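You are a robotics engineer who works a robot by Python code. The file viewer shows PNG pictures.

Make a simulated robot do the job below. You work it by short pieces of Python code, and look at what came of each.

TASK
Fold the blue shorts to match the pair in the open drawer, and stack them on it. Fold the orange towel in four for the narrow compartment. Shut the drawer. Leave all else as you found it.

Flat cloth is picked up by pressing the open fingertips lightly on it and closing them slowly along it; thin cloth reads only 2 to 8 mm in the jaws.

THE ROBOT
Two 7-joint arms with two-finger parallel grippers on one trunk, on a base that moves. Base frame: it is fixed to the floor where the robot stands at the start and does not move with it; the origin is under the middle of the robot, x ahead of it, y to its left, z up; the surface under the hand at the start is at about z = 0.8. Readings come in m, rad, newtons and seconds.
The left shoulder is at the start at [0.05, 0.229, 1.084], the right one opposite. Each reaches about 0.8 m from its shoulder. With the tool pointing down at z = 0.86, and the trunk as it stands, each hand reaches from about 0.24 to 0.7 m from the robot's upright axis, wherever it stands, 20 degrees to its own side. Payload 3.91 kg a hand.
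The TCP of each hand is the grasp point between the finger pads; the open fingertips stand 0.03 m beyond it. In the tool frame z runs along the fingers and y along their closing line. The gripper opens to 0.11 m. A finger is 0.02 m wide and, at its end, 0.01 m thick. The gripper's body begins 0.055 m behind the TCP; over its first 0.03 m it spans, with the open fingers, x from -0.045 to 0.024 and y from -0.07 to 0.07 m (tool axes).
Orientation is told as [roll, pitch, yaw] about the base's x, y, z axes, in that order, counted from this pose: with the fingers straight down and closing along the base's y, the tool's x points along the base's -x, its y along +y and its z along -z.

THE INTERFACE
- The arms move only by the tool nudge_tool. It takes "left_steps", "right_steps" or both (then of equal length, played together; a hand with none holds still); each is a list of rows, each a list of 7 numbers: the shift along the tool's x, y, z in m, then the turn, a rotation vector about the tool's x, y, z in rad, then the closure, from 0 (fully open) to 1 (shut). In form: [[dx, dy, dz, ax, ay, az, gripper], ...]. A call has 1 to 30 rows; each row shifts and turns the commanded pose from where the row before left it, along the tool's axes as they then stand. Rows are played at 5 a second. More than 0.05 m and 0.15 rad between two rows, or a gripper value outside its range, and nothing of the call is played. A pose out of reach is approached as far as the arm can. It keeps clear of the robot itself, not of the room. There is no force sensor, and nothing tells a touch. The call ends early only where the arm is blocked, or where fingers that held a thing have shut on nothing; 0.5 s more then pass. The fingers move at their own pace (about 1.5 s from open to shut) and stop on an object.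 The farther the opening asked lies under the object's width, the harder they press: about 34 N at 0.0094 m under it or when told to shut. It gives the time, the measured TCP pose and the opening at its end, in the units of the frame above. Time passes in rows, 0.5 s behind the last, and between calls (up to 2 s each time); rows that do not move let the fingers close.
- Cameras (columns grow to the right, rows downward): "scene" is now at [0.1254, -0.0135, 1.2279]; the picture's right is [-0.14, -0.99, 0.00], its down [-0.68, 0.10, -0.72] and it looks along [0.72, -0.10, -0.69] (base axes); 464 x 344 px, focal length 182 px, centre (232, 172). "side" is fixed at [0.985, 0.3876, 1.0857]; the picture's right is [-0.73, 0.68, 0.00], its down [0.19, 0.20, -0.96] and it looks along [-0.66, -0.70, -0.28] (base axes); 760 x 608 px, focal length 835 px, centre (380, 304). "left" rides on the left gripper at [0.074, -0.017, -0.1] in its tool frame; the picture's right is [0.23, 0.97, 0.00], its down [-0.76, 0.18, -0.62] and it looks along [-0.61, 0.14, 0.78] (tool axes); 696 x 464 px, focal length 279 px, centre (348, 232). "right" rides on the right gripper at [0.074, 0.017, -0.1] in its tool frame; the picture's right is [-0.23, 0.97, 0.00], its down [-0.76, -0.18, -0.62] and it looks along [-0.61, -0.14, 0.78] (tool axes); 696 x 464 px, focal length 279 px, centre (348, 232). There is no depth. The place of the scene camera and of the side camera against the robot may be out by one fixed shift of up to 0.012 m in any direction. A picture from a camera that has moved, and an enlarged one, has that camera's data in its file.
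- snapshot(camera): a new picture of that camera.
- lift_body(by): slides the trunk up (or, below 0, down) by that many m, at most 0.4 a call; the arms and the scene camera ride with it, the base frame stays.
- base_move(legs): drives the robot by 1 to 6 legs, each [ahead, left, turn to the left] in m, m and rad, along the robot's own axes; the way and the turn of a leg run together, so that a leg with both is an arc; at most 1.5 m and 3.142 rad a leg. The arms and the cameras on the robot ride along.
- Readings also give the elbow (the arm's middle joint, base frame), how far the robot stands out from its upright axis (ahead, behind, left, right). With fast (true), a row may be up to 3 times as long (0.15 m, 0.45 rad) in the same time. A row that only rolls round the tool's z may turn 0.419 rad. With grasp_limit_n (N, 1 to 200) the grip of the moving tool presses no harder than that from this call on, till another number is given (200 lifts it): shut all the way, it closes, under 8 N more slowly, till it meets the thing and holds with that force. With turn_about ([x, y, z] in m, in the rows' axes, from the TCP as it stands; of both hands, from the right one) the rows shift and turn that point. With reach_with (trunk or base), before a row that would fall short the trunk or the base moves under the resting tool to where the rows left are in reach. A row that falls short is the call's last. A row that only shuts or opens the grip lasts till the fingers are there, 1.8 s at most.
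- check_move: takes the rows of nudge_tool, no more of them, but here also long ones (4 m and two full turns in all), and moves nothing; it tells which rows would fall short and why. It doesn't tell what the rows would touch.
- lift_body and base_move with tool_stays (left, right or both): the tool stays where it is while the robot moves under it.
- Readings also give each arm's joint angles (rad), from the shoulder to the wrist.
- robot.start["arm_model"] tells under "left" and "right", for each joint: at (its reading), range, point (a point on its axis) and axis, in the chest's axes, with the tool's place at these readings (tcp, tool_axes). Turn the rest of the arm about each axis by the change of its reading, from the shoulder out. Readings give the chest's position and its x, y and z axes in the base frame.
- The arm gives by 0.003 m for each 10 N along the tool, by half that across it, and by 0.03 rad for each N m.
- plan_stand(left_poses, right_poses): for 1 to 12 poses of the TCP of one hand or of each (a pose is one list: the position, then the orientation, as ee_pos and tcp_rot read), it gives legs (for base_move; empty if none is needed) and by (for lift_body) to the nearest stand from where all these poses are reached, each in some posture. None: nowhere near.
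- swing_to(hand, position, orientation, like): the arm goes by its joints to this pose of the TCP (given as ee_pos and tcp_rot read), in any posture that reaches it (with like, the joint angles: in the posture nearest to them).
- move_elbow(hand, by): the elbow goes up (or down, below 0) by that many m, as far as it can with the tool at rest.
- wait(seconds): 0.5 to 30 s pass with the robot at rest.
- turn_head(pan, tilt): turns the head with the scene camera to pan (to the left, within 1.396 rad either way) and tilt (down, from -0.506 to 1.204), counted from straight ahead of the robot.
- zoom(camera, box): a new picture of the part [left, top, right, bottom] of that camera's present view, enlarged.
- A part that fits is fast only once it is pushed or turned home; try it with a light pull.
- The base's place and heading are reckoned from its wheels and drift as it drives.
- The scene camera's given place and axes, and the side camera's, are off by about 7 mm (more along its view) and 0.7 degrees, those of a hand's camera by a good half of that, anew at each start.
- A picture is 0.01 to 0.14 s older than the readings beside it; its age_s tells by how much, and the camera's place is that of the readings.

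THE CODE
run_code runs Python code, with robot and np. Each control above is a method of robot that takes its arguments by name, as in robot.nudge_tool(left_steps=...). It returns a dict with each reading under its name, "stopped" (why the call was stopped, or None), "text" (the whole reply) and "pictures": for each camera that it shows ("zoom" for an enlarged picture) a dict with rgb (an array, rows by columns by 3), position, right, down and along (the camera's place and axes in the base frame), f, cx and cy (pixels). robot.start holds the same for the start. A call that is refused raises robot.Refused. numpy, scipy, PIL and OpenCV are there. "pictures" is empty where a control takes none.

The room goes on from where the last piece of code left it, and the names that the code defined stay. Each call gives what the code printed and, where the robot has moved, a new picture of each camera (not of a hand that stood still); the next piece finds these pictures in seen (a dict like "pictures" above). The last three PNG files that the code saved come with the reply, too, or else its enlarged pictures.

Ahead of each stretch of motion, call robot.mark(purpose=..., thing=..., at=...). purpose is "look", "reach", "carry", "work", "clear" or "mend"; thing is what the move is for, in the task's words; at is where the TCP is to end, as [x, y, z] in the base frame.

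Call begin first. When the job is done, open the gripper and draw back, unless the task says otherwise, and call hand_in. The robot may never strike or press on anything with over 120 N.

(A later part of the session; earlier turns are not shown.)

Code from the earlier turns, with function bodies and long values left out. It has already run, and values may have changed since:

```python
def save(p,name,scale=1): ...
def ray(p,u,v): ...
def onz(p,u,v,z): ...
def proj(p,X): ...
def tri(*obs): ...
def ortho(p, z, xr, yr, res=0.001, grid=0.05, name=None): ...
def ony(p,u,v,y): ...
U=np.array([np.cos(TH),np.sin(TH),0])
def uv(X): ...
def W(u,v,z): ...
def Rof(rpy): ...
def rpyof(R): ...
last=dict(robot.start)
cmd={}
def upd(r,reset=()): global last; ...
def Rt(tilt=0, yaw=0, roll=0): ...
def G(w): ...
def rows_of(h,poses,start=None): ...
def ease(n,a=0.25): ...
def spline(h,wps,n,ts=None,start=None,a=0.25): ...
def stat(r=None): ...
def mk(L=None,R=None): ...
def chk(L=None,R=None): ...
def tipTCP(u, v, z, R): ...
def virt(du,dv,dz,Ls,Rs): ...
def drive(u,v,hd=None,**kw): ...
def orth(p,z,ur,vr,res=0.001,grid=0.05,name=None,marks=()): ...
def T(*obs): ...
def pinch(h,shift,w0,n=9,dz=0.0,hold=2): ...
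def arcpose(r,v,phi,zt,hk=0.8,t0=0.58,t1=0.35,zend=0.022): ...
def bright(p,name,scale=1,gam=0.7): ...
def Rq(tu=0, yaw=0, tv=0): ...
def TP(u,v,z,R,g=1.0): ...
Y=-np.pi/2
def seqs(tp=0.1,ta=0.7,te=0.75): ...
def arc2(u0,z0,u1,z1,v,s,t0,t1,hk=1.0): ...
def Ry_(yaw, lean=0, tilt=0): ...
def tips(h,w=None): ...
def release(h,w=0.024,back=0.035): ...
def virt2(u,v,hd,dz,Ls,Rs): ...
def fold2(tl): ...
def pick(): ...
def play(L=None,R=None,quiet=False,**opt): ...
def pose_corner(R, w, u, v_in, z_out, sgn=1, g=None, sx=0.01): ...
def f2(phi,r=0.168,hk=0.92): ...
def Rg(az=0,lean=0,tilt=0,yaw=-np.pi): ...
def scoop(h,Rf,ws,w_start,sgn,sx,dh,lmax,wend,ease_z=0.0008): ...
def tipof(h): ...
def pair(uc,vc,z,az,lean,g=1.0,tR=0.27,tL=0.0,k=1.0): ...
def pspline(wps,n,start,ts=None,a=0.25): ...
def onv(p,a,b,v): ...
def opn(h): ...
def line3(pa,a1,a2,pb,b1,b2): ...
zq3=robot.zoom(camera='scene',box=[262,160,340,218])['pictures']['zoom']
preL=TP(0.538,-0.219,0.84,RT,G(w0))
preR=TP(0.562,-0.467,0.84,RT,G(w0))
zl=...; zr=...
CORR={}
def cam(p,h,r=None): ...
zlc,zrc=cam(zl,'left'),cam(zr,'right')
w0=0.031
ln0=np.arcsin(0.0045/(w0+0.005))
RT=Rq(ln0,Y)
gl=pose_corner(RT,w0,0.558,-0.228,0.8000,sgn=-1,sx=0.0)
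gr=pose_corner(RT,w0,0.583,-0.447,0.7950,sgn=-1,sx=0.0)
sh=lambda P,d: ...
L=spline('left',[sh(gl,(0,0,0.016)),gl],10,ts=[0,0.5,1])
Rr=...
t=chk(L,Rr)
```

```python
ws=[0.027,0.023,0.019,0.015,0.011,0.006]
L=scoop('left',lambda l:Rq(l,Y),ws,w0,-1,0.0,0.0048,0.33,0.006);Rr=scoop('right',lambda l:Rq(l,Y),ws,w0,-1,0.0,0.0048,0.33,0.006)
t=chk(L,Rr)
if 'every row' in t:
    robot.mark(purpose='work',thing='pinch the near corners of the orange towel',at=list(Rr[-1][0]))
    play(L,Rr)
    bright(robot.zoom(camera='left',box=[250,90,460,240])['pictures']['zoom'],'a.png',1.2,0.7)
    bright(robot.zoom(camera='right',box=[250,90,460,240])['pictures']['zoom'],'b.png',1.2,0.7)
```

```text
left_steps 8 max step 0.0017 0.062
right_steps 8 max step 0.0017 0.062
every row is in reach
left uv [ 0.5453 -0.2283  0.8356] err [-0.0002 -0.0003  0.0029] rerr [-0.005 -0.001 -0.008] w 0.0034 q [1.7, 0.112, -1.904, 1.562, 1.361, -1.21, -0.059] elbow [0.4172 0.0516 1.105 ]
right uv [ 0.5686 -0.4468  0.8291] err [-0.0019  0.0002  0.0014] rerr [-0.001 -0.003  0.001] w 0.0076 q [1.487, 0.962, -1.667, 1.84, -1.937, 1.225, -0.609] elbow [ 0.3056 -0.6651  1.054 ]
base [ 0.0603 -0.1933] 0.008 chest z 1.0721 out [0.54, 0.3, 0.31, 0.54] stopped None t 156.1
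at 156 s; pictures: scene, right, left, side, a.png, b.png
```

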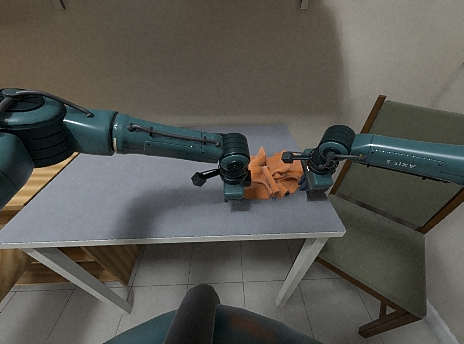

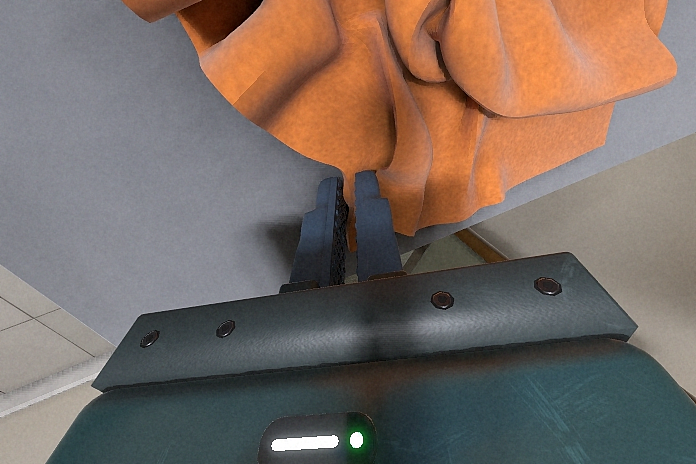

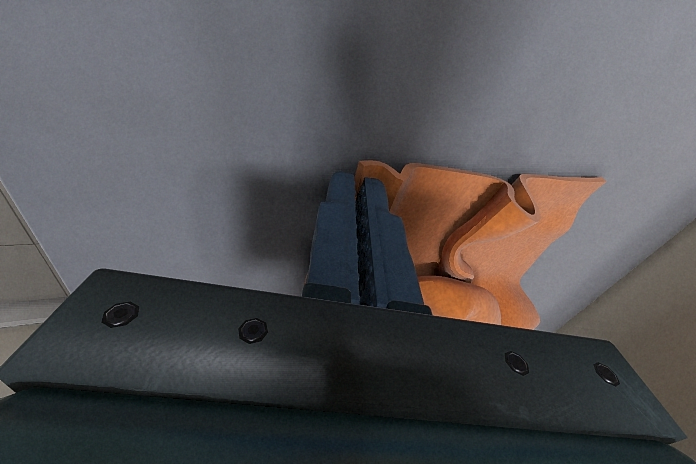

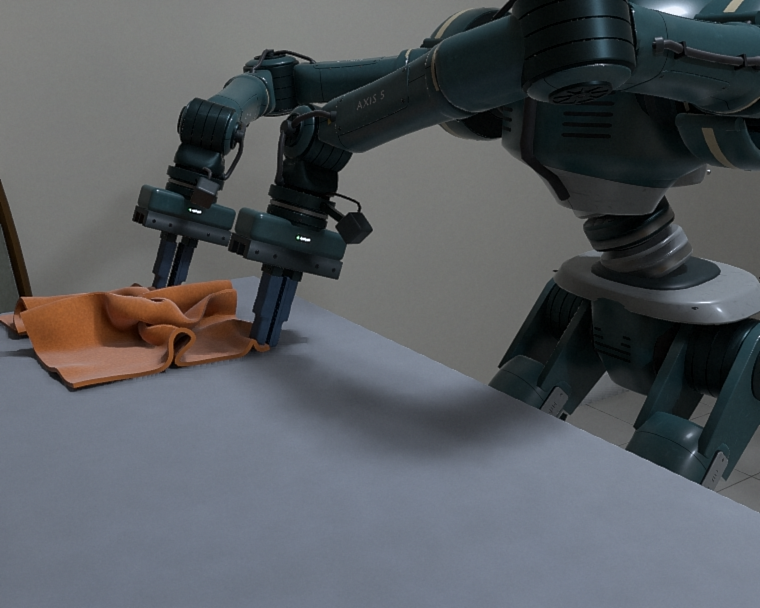

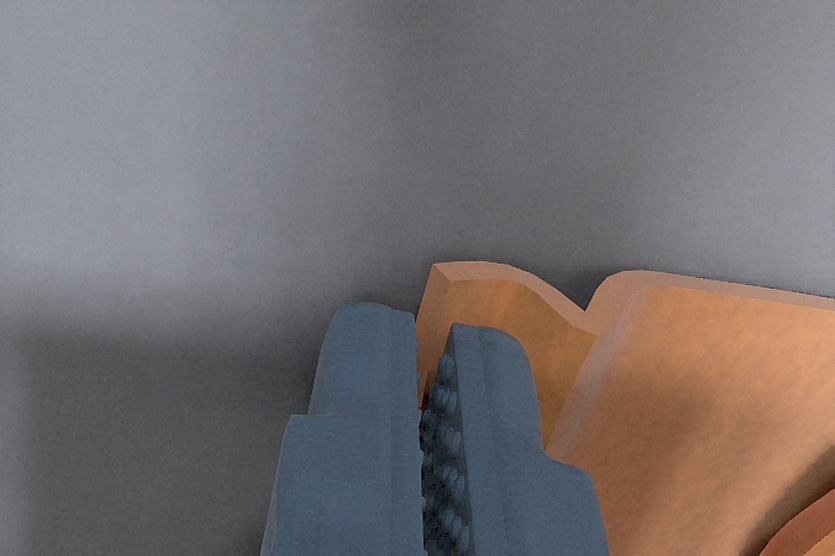

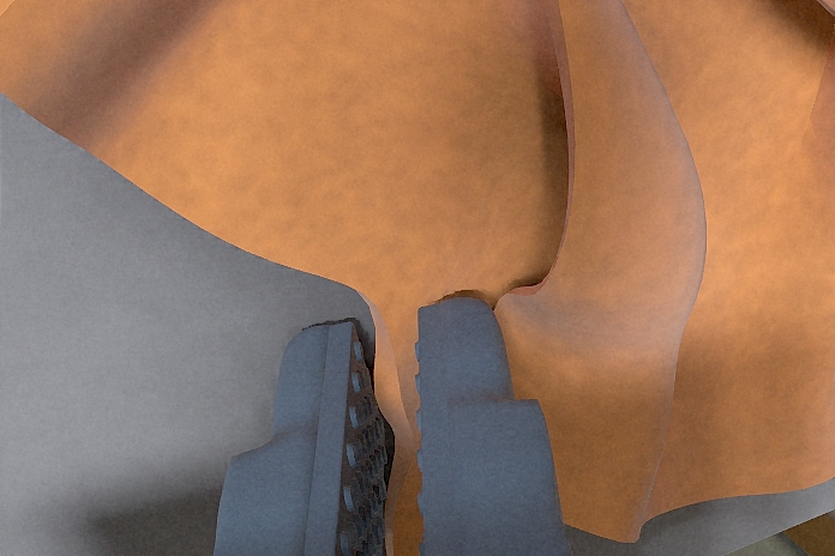

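```python
L=spline('left',[sh(cmd['left'],(-0.004,0.006,0.03))],4);Rr=spline('right',[sh(cmd['right'],(-0.008,0,0.03))],4)
robot.mark(purpose='work',thing='lift the orange towel by its near corners',at=list(Rr[-1][0]))
play(L,Rr)
bright(robot.zoom(camera='left',box=[250,90,460,240])['pictures']['zoom'],'a.png',1.2,0.7)
bright(robot.zoom(camera='right',box=[250,90,460,240])['pictures']['zoom'],'b.png',1.2,0.7)
bright(robot.zoom(camera='side',box=[130,230,330,380])['pictures']['zoom'],'c.png',1.2,0.7)
```

```text
left uv [ 0.5412 -0.2215  0.8629] err [-0.0003  0.0005  0.0002] rerr [-0.003  0.005 -0.006] w 0.0027 q [1.766, 0.14, -1.885, 1.609, 1.421, -1.239, -0.068] elbow [0.4125 0.0612 1.1239]
right uv [ 0.5619 -0.4467  0.8579] err [-0.0006  0.0003  0.0002] rerr [-0.002 -0.003 -0.001] w 0.0027 q [1.536, 0.986, -1.634, 1.888, -1.892, 1.292, -0.611] elbow [ 0.3002 -0.6699  1.0629]
base [ 0.0603 -0.1933] 0.008 chest z 1.0708 out [0.54, 0.3, 0.31, 0.54] stopped None t 157.5
at 158 s; pictures: scene, right, left, side, a.png, b.png, c.png
```

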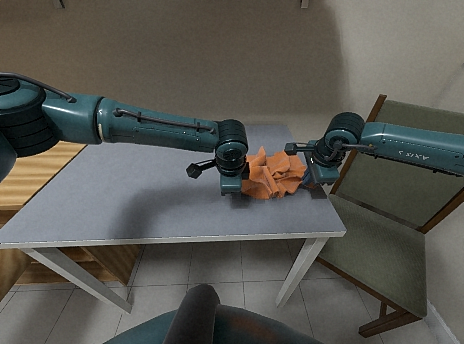

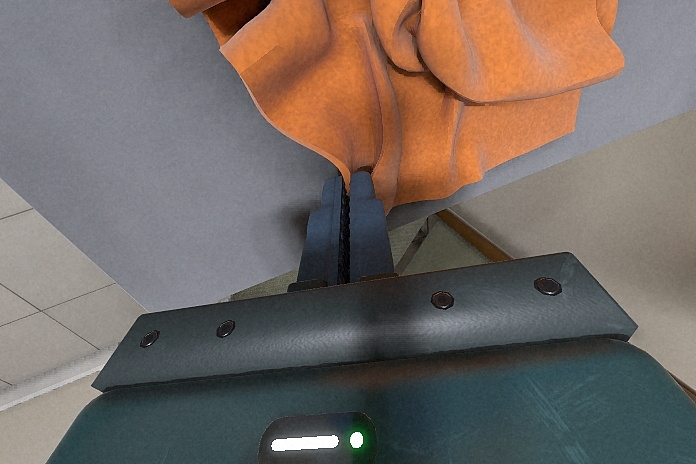

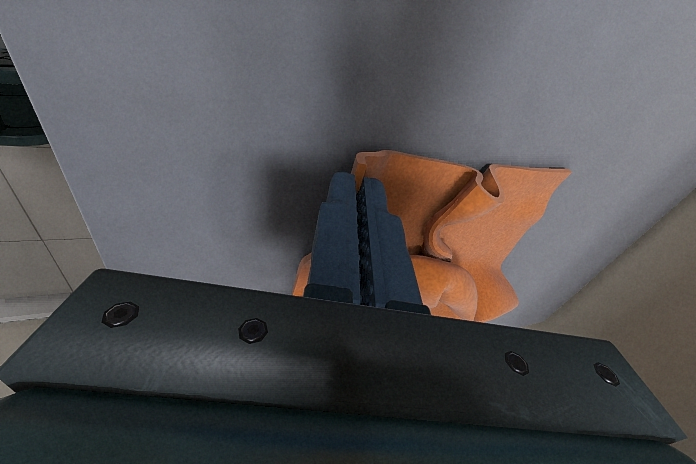

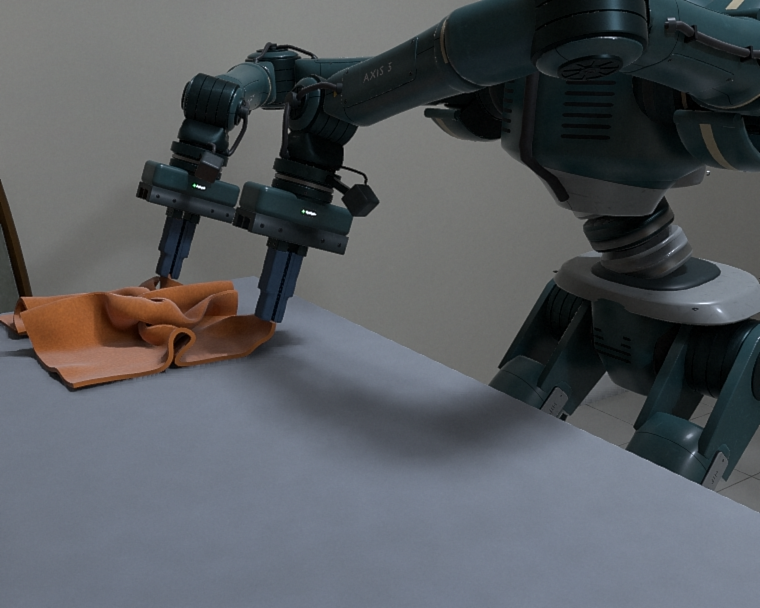

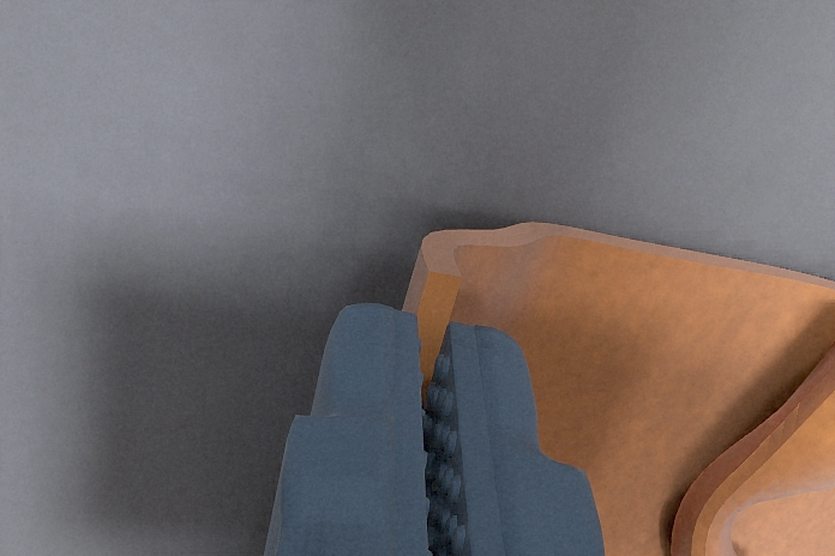

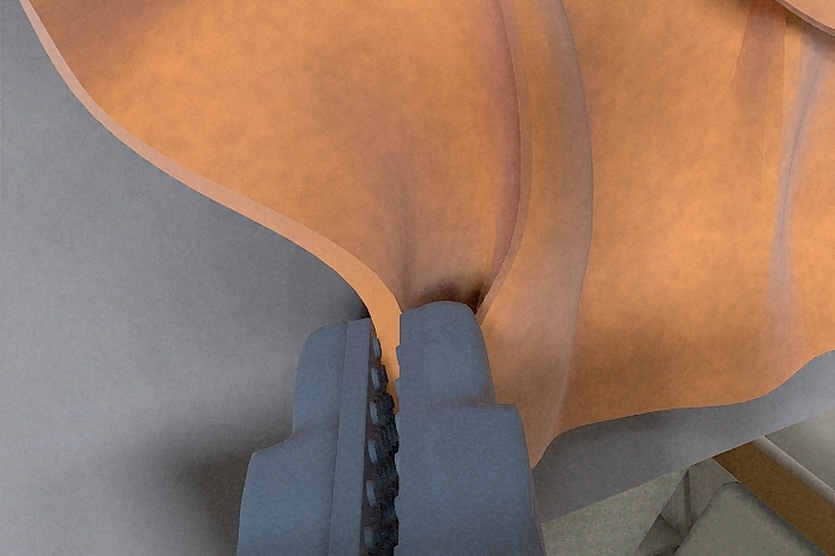

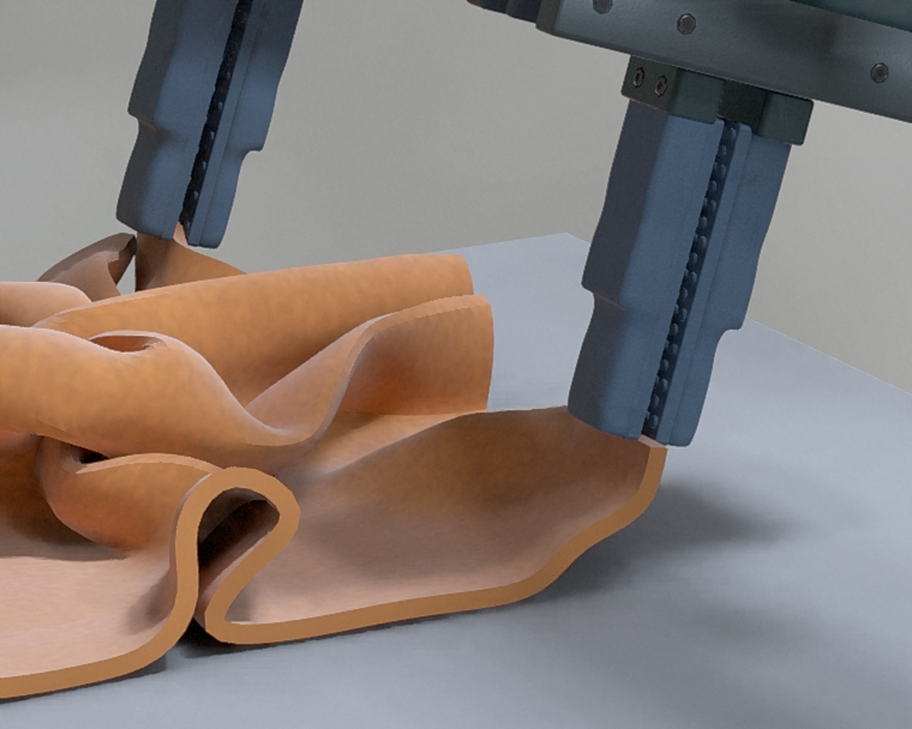

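```python
upd(last,('left','right'))
print(tipof('left'),tipof('right'))
Rh=Rq(0.3,Y)
L=spline('left',[TP(0.545,-0.12,0.865,Rh),TP(0.55,-0.035,0.90,Rh)],16)
Rr=spline('right',[TP(0.56,-0.425,0.86,Rh),TP(0.55,-0.39,0.897,Rh)],16)
t=chk(L,Rr)
if 'every row' in t:
    robot.mark(purpose='work',thing='spread the orange towel',at=list(Rr[-1][0]))
    play(L,Rr)
    zq=robot.zoom(camera='scene',box=[140,110,340,250])['pictures']['zoom'];bright(zq,'a.png',2,0.8)
```

```text
[ 0.5508 -0.2217  0.8345] [ 0.5717 -0.4468  0.8295]
left_steps 16 max step 0.0151 0.005
right_steps 16 max step 0.007 0.007
every row is in reach
left uv [ 0.5404 -0.0353  0.928 ] err [-0.0007 -0.0003 -0.0007] rerr [ 0.005 -0.003  0.001] w 0.0027 q [1.927, 0.714, -1.885, 1.913, 1.513, -1.297, -0.379] elbow [0.3403 0.2249 1.1521]
right uv [ 0.5416 -0.3907  0.9259] err [ 0.0005 -0.0007  0.0002] rerr [ 0.     0.001 -0.   ] w 0.0027 q [1.649, 0.867, -1.553, 1.941, -1.758, 1.485, -0.483] elbow [ 0.3278 -0.6454  1.089 ]
base [ 0.0603 -0.1933] 0.008 chest z 1.072 out [0.52, 0.3, 0.48, 0.51] stopped None t 161.1
at 161 s; pictures: scene, right, left, side, a.png
```

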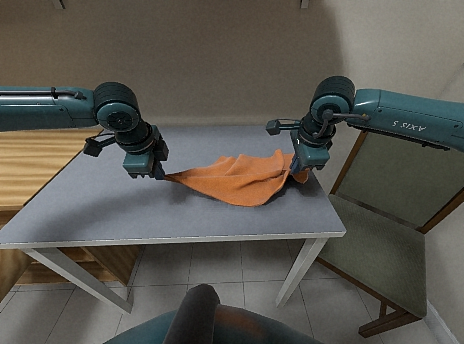

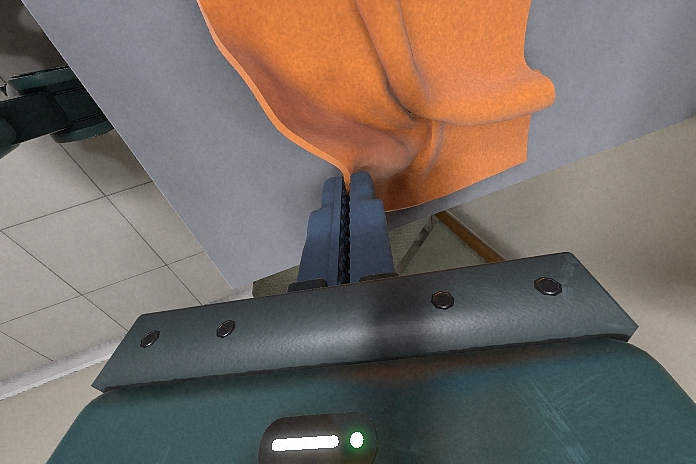

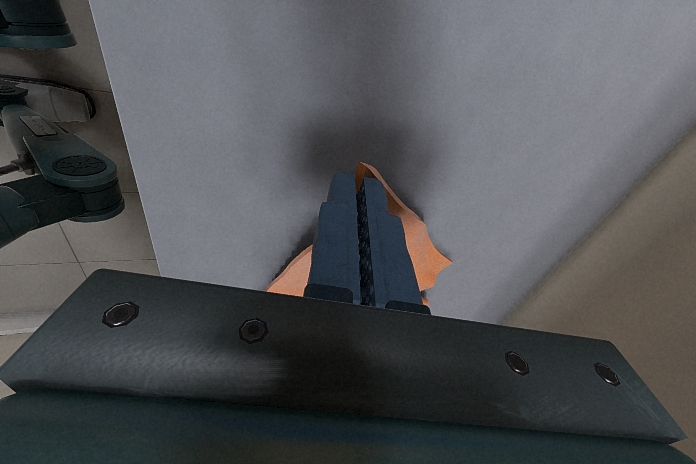

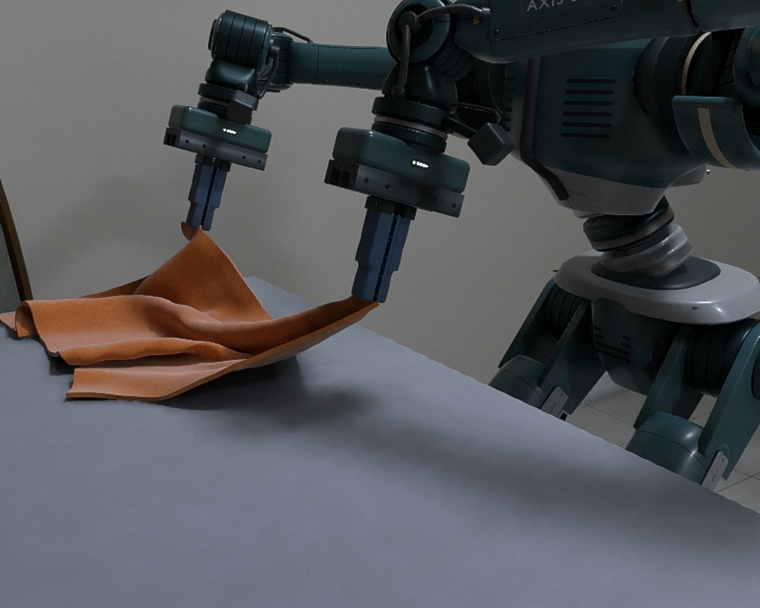

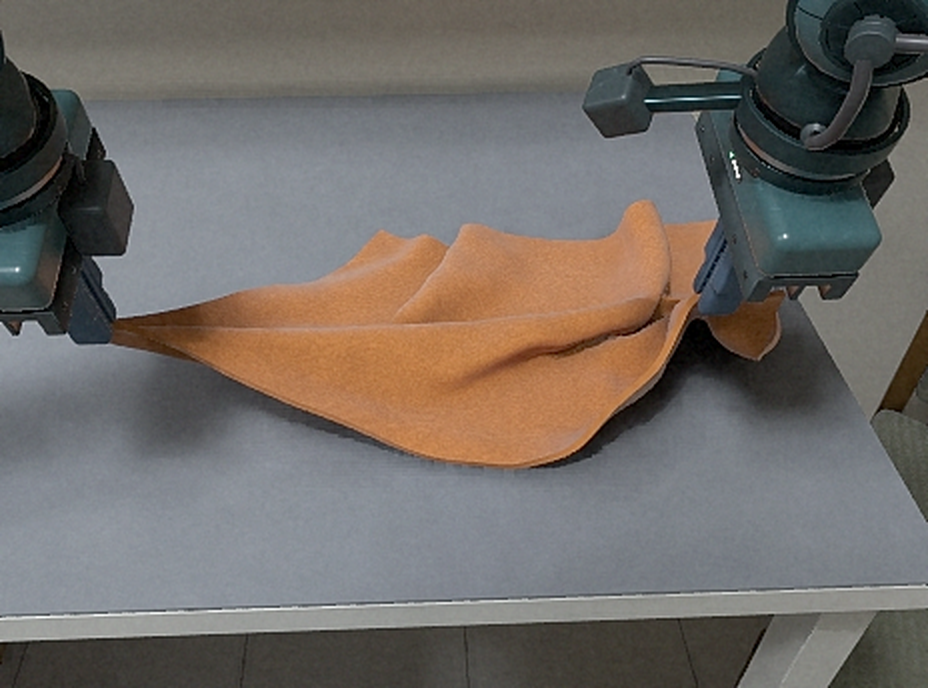

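```python
L=spline('left',[TP(0.565,0.015,1.0,Rq(0.25,Y)),TP(0.56,0.052,1.135,Rq(0.15,Y))],16)
Rr=spline('right',[TP(0.565,-0.362,0.997,Rq(0.25,Y)),TP(0.56,-0.342,1.131,Rq(0.15,Y))],16)
t=chk(L,Rr)
if 'every row' in t:
    play(L,Rr)
```

```text
left_steps 16 max step 0.0194 0.015
right_steps 16 max step 0.0185 0.015
every row is in reach
left uv [0.5537 0.0516 1.1645] err [-0.0018 -0.0004 -0.0002] rerr [-0.003 -0.005  0.006] w 0.0027 q [2.257, 0.682, -1.724, 1.342, 1.936, -1.841, -0.894] elbow [0.3046 0.2153 1.229 ]
right uv [ 0.5549 -0.343   1.1607] err [-0.0006 -0.001   0.    ] rerr [ 0.002 -0.005  0.001] w 0.0027 q [2.194, 0.499, -1.627, 1.33, -1.204, 1.827, -0.696] elbow [ 0.3419 -0.553   1.235 ]
base [ 0.0603 -0.1933] 0.008 chest z 1.0715 out [0.54, 0.3, 0.48, 0.42] stopped None t 165.0
at 165 s; pictures: scene, right, left, side
```

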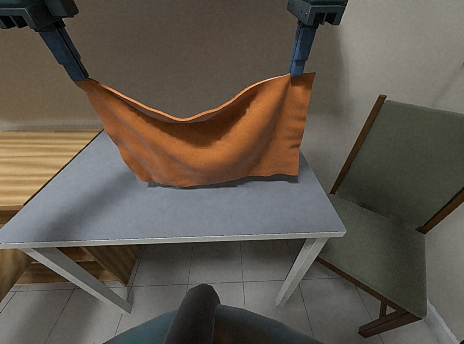

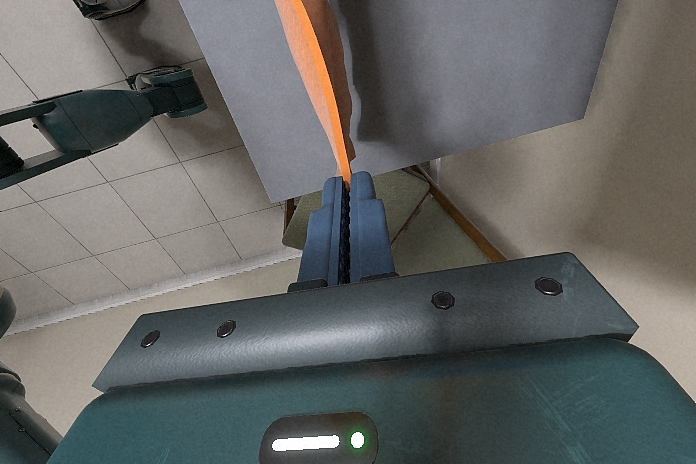

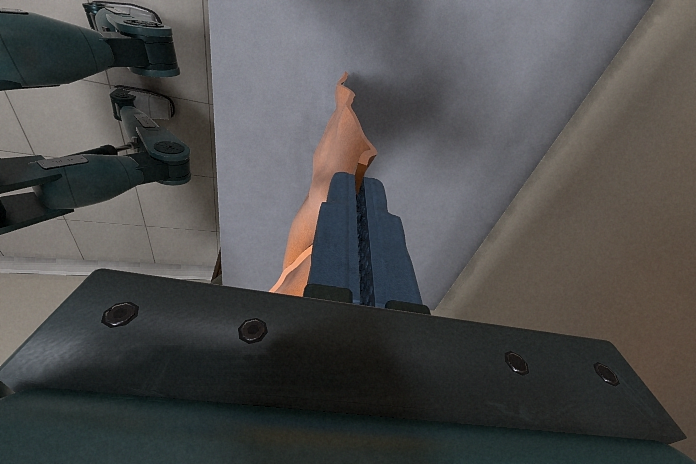

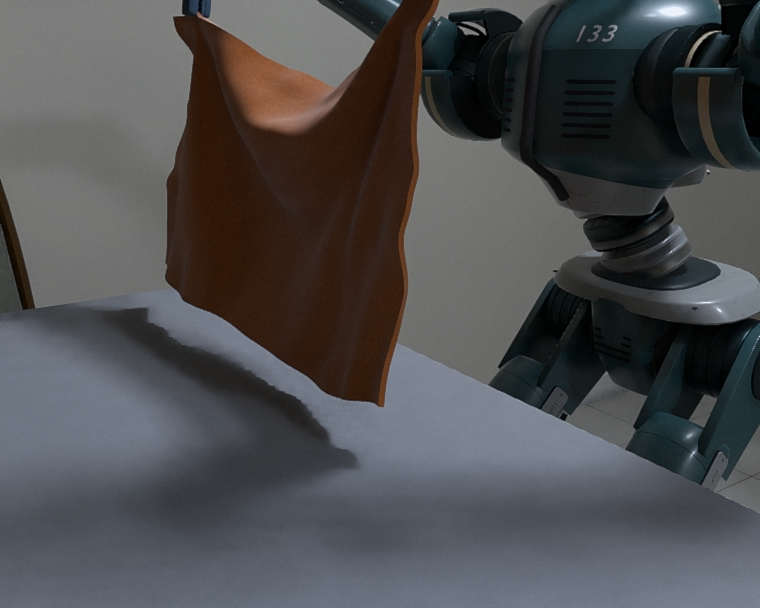

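```python
S18=dict(seen);sc,sd=S18['scene'],S18['side']
zq=robot.zoom(camera='scene',box=[65,40,335,215])['pictures']['zoom'];bright(zq,'a.png',2,0.8)
print('sag',T((sc,182,120),(sd,333,90)))
print('bottom L',T((sc,140,180),(sd,384,405)),'bottom R',T((sc,298,176),(sd,166,277)),'top R',T((sc,315,72),(sd,175,17)))
def onu(p,a,b,u):
    o,d=ray(p,a,b);t=(u-o@U)/(d@U);return uv(o+d*t)
# trace the top edge
rgb=np.asarray(zq['rgb']).astype(float)
m=(rgb[...,0]>1.55*rgb[...,1])&(rgb[...,0]>80)
pts=[]
xl=proj(zq,W(*tipof('left')))[0];xr=proj(zq,W(*tipof('right')))[0];print(xl,xr)
sag=T((sc,182,120),(sd,333,90))[0]
for x in np.linspace(xl+8,xr-10,21):
    ys=np.where(m[:,int(x)])[0];ys=ys[ys>20]
    s=(x-xl)/(xr-xl);pts.append(onu(zq,x,ys[0]+1,0.56-(0.56-sag[0])*np.sin(np.pi*s)**2))
pts=np.array([tipof('left')]+pts+[tipof('right')]);print(pts[::2]);print('len',np.linalg.norm(np.diff(pts,axis=0),axis=1).sum())
```

```text
sag (array([ 0.5215, -0.118 ,  1.0629]), array([0.0002, 0.0002]))
bottom L (array([0.5897, 0.0584, 0.8424]), array([0.0018, 0.0018])) bottom R (array([ 0.5826, -0.4164,  0.8423]), array([0.004, 0.004])) top R (array([ 0.5642, -0.3738,  1.1336]), array([0.0001, 0.0001]))
30.377357820332634 401.84588864250327
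[[ 0.56    0.052   1.135 ]
 [ 0.5582  0.0318  1.1205]
 [ 0.5506 -0.0009  1.1017]
 [ 0.5396 -0.0388  1.0898]
 [ 0.529  -0.0764  1.0766]
 [ 0.5224 -0.1136  1.0625]
 [ 0.5222 -0.1542  1.0711]
 [ 0.5285 -0.1938  1.0815]
 [ 0.5389 -0.2332  1.1042]
 [ 0.5501 -0.2723  1.1179]
 [ 0.5579 -0.3117  1.1265]
 [ 0.56   -0.342   1.131 ]]
len 0.4725992465179088
at 167 s; pictures: a.png
```

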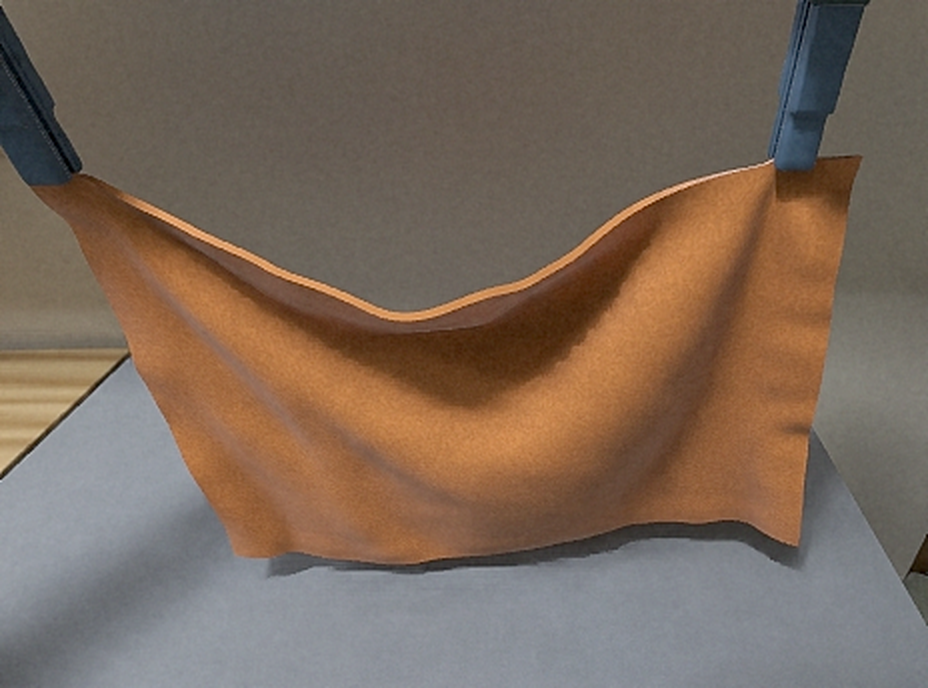

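```python
vL,vR=0.068,-0.356
def both(u,z,ln,g=1.0): return TP(u,vL,z+0.004,Rq(ln,Y),g),TP(u,vR,z,Rq(ln,Y),g)
wp=[both(0.532,1.105,0.0),both(0.56,1.07,-0.05),both(0.63,1.01,0.1),both(0.715,0.945,0.35)]
L=spline('left',[w[0] for w in wp],22,a=0.2,ts=[0,0.28,0.45,0.72,1]);Rr=spline('right',[w[1] for w in wp],22,a=0.2,ts=[0,0.28,0.45,0.72,1])
t=chk(L,Rr)
if 'every row' in t:
    robot.mark(purpose='work',thing='lay out the orange towel for its first fold',at=list(Rr[-1][0]))
    play(L,Rr)
    zq=robot.zoom(camera='scene',box=[110,110,330,230])['pictures']['zoom'];bright(zq,'a.png',2,0.8)
```

```text
left_steps 22 max step 0.0193 0.048
right_steps 22 max step 0.0193 0.048
every row is in reach
left uv [0.7037 0.0689 0.977 ] err [-0.001   0.0009 -0.0002] rerr [-0.006 -0.003  0.004] w 0.0027 q [1.874, 0.595, -1.854, 1.126, 1.674, -1.271, -1.051] elbow [0.3636 0.194  1.1462]
right uv [ 0.7043 -0.3563  0.9734] err [-0.0004 -0.0003  0.0002] rerr [-0.001 -0.003  0.002] w 0.0027 q [1.854, 0.415, -1.824, 1.122, -1.508, 1.293, -0.86] elbow [ 0.3941 -0.5299  1.1482]
base [ 0.0603 -0.1933] 0.008 chest z 1.0715 out [0.68, 0.3, 0.46, 0.41] stopped None t 173.5
at 174 s; pictures: scene, right, left, side, a.png
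```

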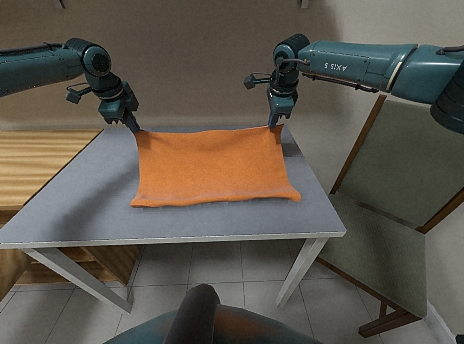

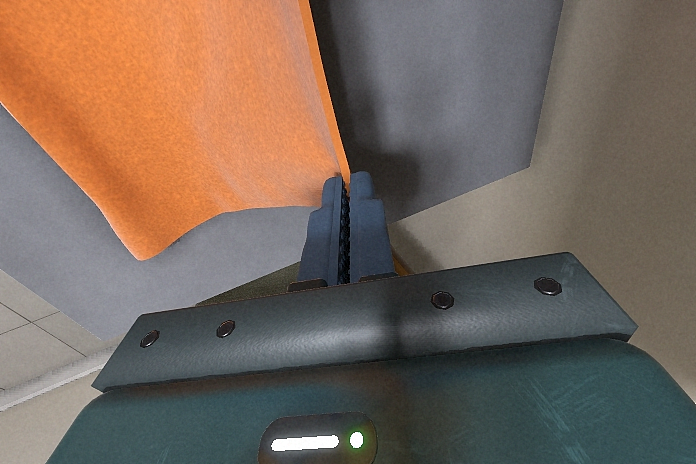

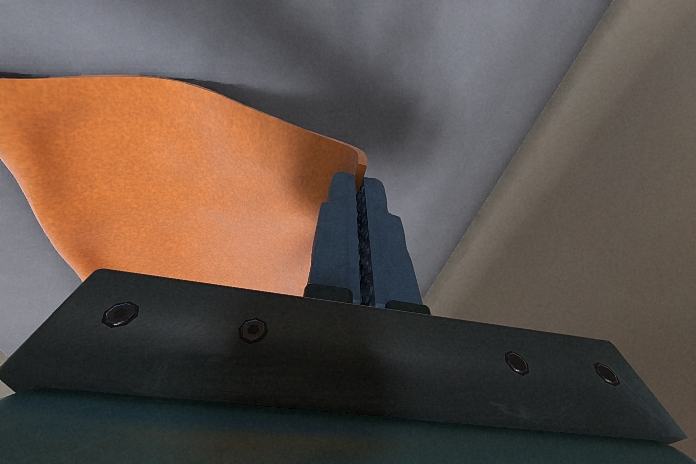

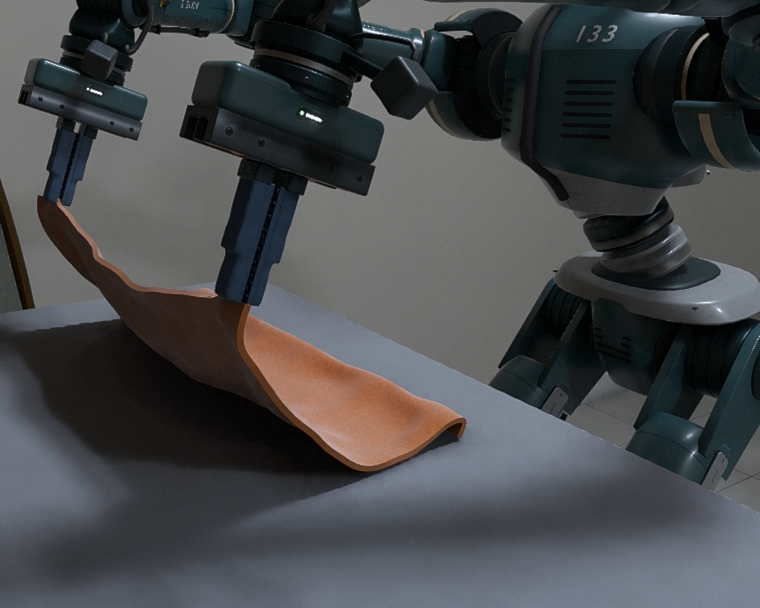

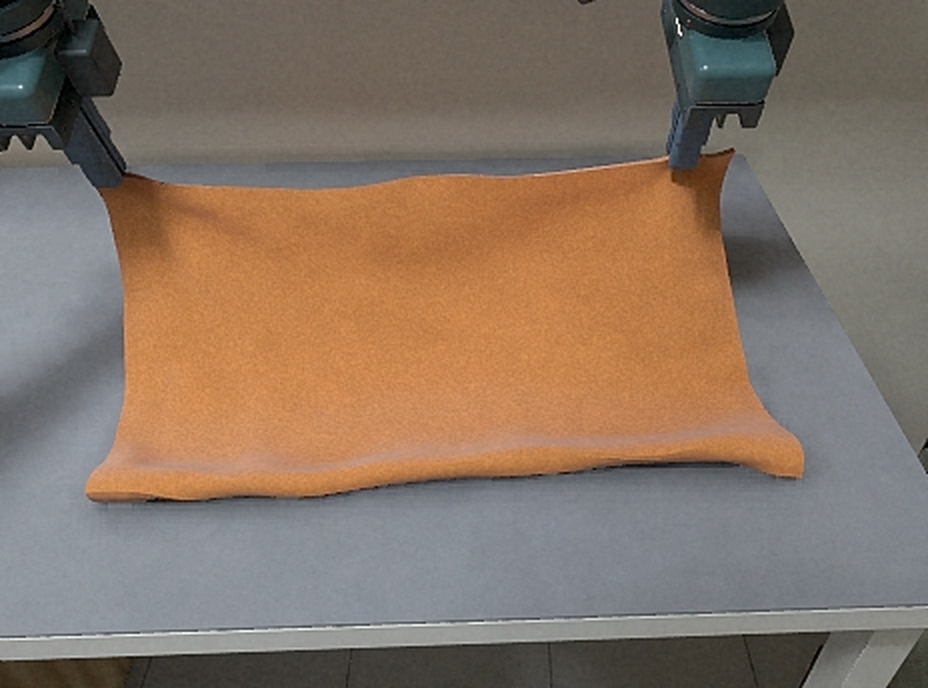

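```python
S19=dict(seen)
zs=robot.zoom(camera='side',box=[220,280,490,490])['pictures']['zoom'];bright(zs,'a.png',1.3,0.7)
prof=[onv(S19['side'],a,b,0.082) for a,b in ((246,307),(241,345),(262,385),(300,428),(345,462),(370,470),(410,452),(445,428),(460,420),(465,430),(459,440))]
print(np.array(prof));print('len',np.linalg.norm(np.diff(np.array(prof),axis=0),axis=1).sum())
print([uv(onz(zq,a/2,b/2,0.81)) for a,b in ((88,495),(300,492),(500,470),(740,455),(802,470))])
```

```text
[[0.7063 0.082  0.9424]
 [0.7108 0.082  0.9187]
 [0.6978 0.082  0.8894]
 [0.6714 0.082  0.8529]
 [0.6367 0.082  0.8182]
 [0.6158 0.082  0.806 ]
 [0.5805 0.082  0.8104]
 [0.5479 0.082  0.8213]
 [0.5334 0.082  0.8242]
 [0.5281 0.082  0.8146]
 [0.5339 0.082  0.8077]]
len 0.27914270433078253
[array([0.5211, 0.0702, 0.81  ]), array([ 0.5173, -0.0706,  0.81  ]), array([ 0.5303, -0.2049,  0.81  ]), array([ 0.5363, -0.3734,  0.81  ]), array([ 0.521 , -0.4124,  0.81  ])]
at 174 s; pictures: a.png
```

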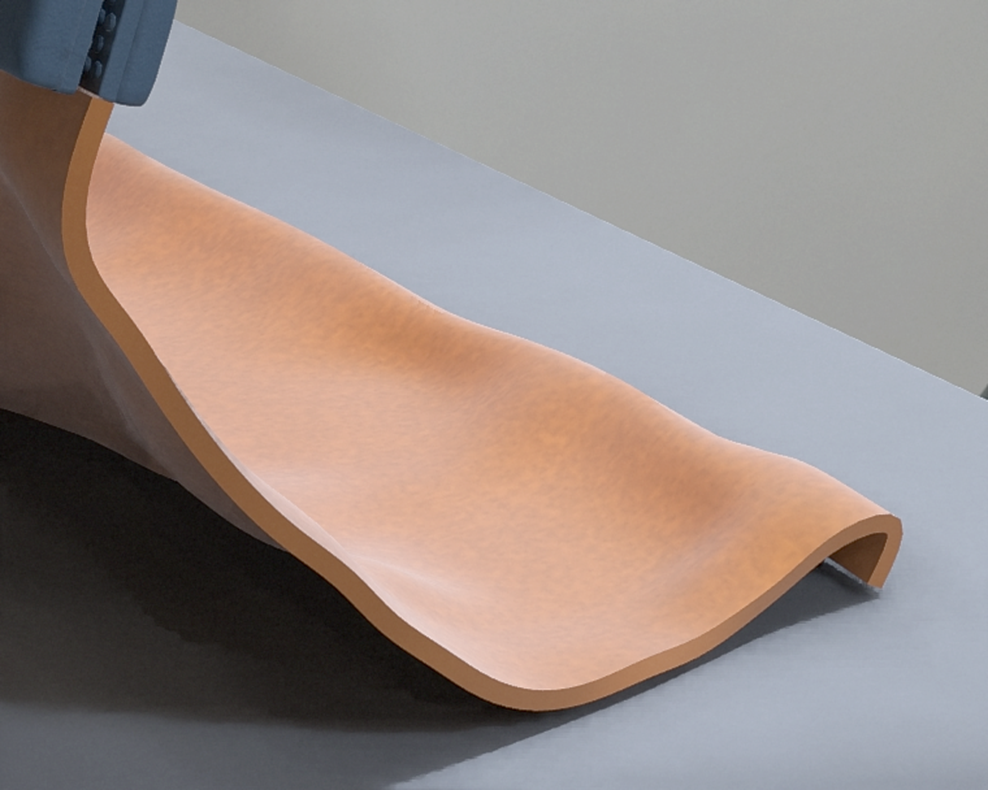

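```python
vL,vR=0.069,-0.358
w_=both(0.782,0.922,0.55)
L=spline('left',[w_[0]],7);Rr=spline('right',[w_[1]],7)
t=chk(L,Rr)
if 'every row' in t:
    play(L,Rr)
    zq=robot.zoom(camera='scene',box=[110,110,330,230])['pictures']['zoom'];bright(zq,'a.png',2,0.8)
```

```text
left_steps 7 max step 0.0115 0.034
right_steps 7 max step 0.0115 0.034
every row is in reach
left uv [0.7648 0.0693 0.9514] err [-0.0015  0.0003 -0.0002] rerr [-0.003 -0.005  0.002] w 0.0027 q [1.78, 0.511, -1.869, 0.962, 1.583, -1.016, -1.08] elbow [0.3822 0.1707 1.1231]
right uv [ 0.7661 -0.358   0.948 ] err [-0.0002 -0.      0.0004] rerr [-0.002 -0.002  0.001] w 0.0027 q [1.763, 0.342, -1.843, 0.955, -1.644, 1.061, -0.887] elbow [ 0.4057 -0.5078  1.1231]
base [ 0.0603 -0.1933] 0.008 chest z 1.0713 out [0.73, 0.3, 0.43, 0.39] stopped None t 175.9
at 176 s; pictures: scene, right, left, side, a.png
```

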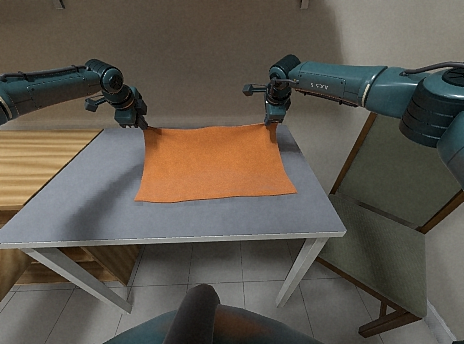

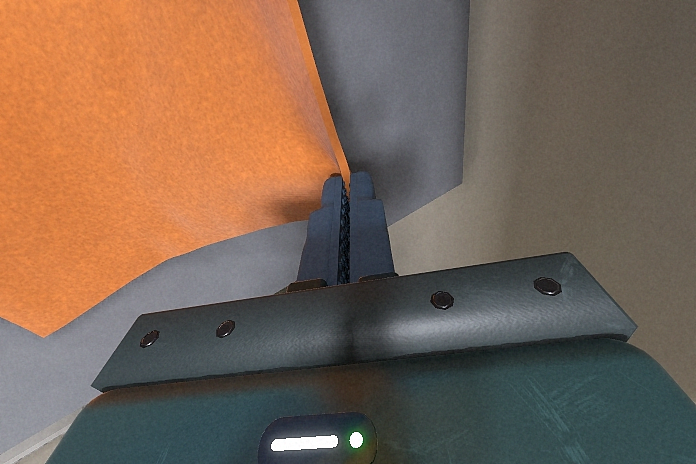

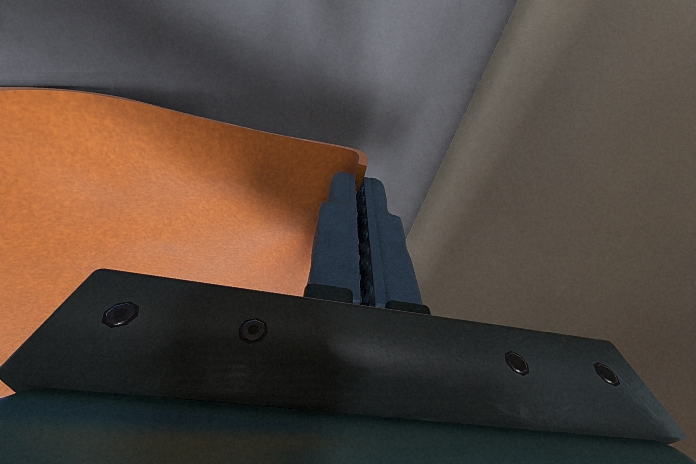

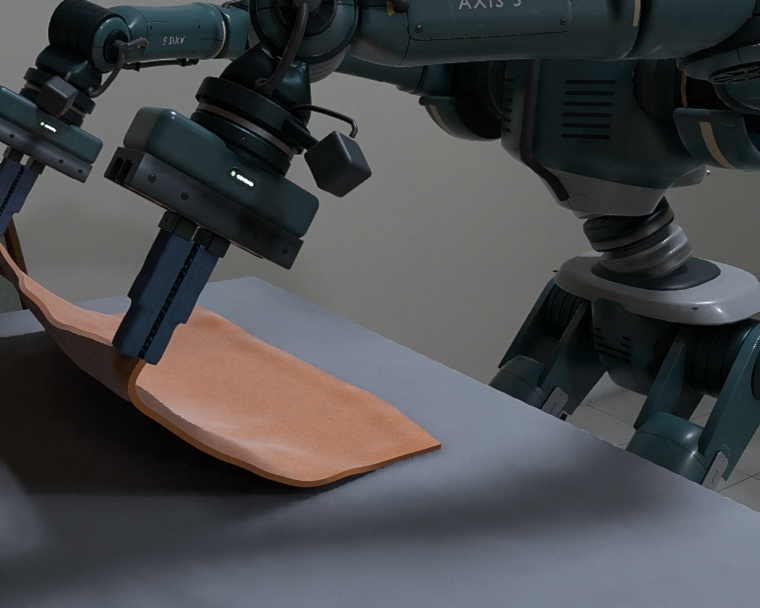

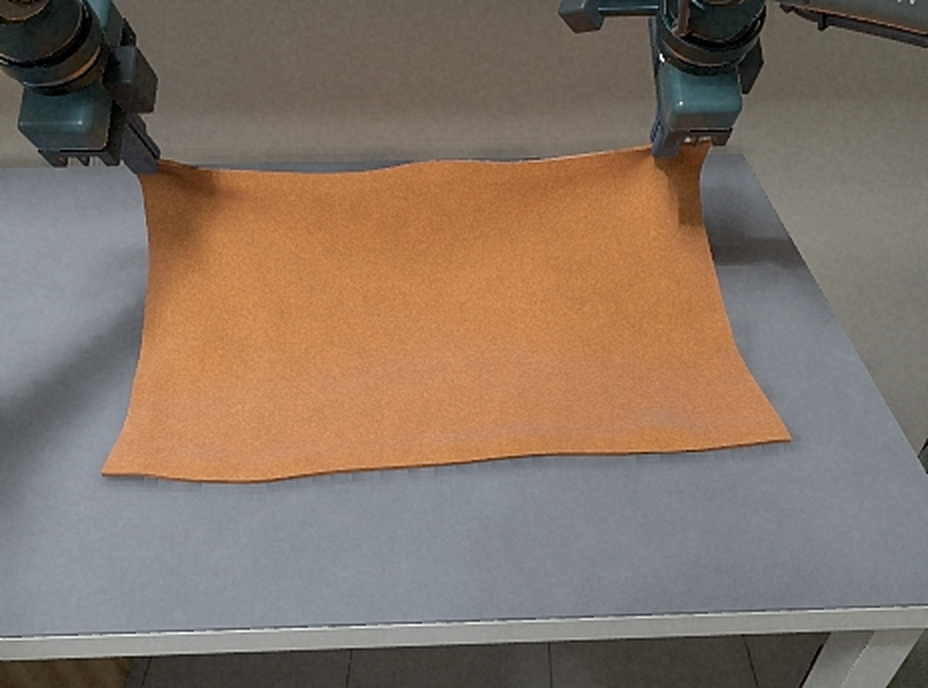

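```python
S20=dict(seen)
print('scene',[uv(onz(zq,a/2,b/2,0.804)) for a,b in ((103,473),(250,480),(530,455),(791,438))])
print('tri L',T((zq,103/2,473/2),(S20['side'],441,445)))
print('right cam',uv(onz(cam(S20['right'],'right'),45,337,0.80)),'L side edge',uv(onz(cam(S20['left'],'left'),20,88,0.806)))
print('top corners',T((zq,711/2,144/2),(S18['scene'],315,72))[0], onu(zq,711/2,144/2,0.783),onu(zq,140/2,176/2,0.783))
for h in ('left','right'): print(h,tipof(h),proj(zq,W(*tipof(h)))*2)
```

```text
scene [array([0.5448, 0.0709, 0.804 ]), array([ 0.534 , -0.0325,  0.804 ]), array([ 0.5479, -0.2266,  0.804 ]), array([ 0.5556, -0.4171,  0.804 ])]
tri L (array([0.5449, 0.0722, 0.8028]), array([0.0011, 0.0011]))
right cam [ 0.5577 -0.4227  0.8   ] L side edge [0.6447 0.0716 0.806 ]
top corners [ 0.1878 -0.1993  1.2188] [ 0.783  -0.3925  0.9229] [0.783  0.0891 0.9045]
left [0.782 0.069 0.926] [155.9973 152.4676]
right [ 0.782 -0.358  0.922] [670.6763 146.3174]
at 176 s; pictures: none, as the robot has not moved
```

```python
upd(last,('left','right'))
def fold1(h,uend,vend,zt):
    u0,v0,z0=tipof(h);uc=uend+0.142;out=[]
    ph0=np.arctan2(z0-zt,u0-uc);r0=np.hypot(z0-zt,u0-uc);ph1=np.pi-np.arcsin(0.013/0.142)
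    for s in ease(20,0.22):
        ph=ph0+(ph1-ph0)*s;r=np.interp(s,[0,0.3,0.65,1],[r0,0.128,0.128,0.1426])
        out.append(TP(uc+r*np.cos(ph),v0+(vend-v0)*min(1,s*1.5),zt+r*np.sin(ph),Rq(0.55+0.22*s,Y)))
    return out
L=fold1('left',0.551,0.047,0.8045);Rr=fold1('right',0.561,-0.383,0.7995)
t=chk(L,Rr)
if 'every row' in t:
    robot.mark(purpose='work',thing='fold the orange towel in half',at=list(Rr[-1][0]))
    play(L,Rr)
    zq=robot.zoom(camera='scene',box=[110,120,330,240])['pictures']['zoom'];bright(zq,'a.png',2,0.8)
    bright(robot.zoom(camera='side',box=[220,330,520,530])['pictures']['zoom'],'b.png',1.3,0.7)
```

```text
left_steps 20 max step 0.0181 0.013
right_steps 20 max step 0.0174 0.013
every row is in reach
left uv [0.5303 0.047  0.8401] err [ 0.0002 -0.      0.001 ] rerr [0.004 0.003 0.004] w 0.0027 q [1.728, 1.054, -2.112, 2.225, 0.543, -1.045, -0.009] elbow [0.2738 0.2965 1.088 ]
right uv [ 0.5402 -0.3821  0.8344] err [0.0001 0.0009 0.0003] rerr [0.004 0.003 0.004] w 0.0027 q [1.702, 0.866, -2.096, 2.185, -2.595, 1.129, 0.129] elbow [ 0.327  -0.6475  1.0901]
base [ 0.0603 -0.1933] 0.008 chest z 1.0719 out [0.51, 0.3, 0.56, 0.52] stopped None t 181.3
at 181 s; pictures: scene, right, left, side, a.png, b.png
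```

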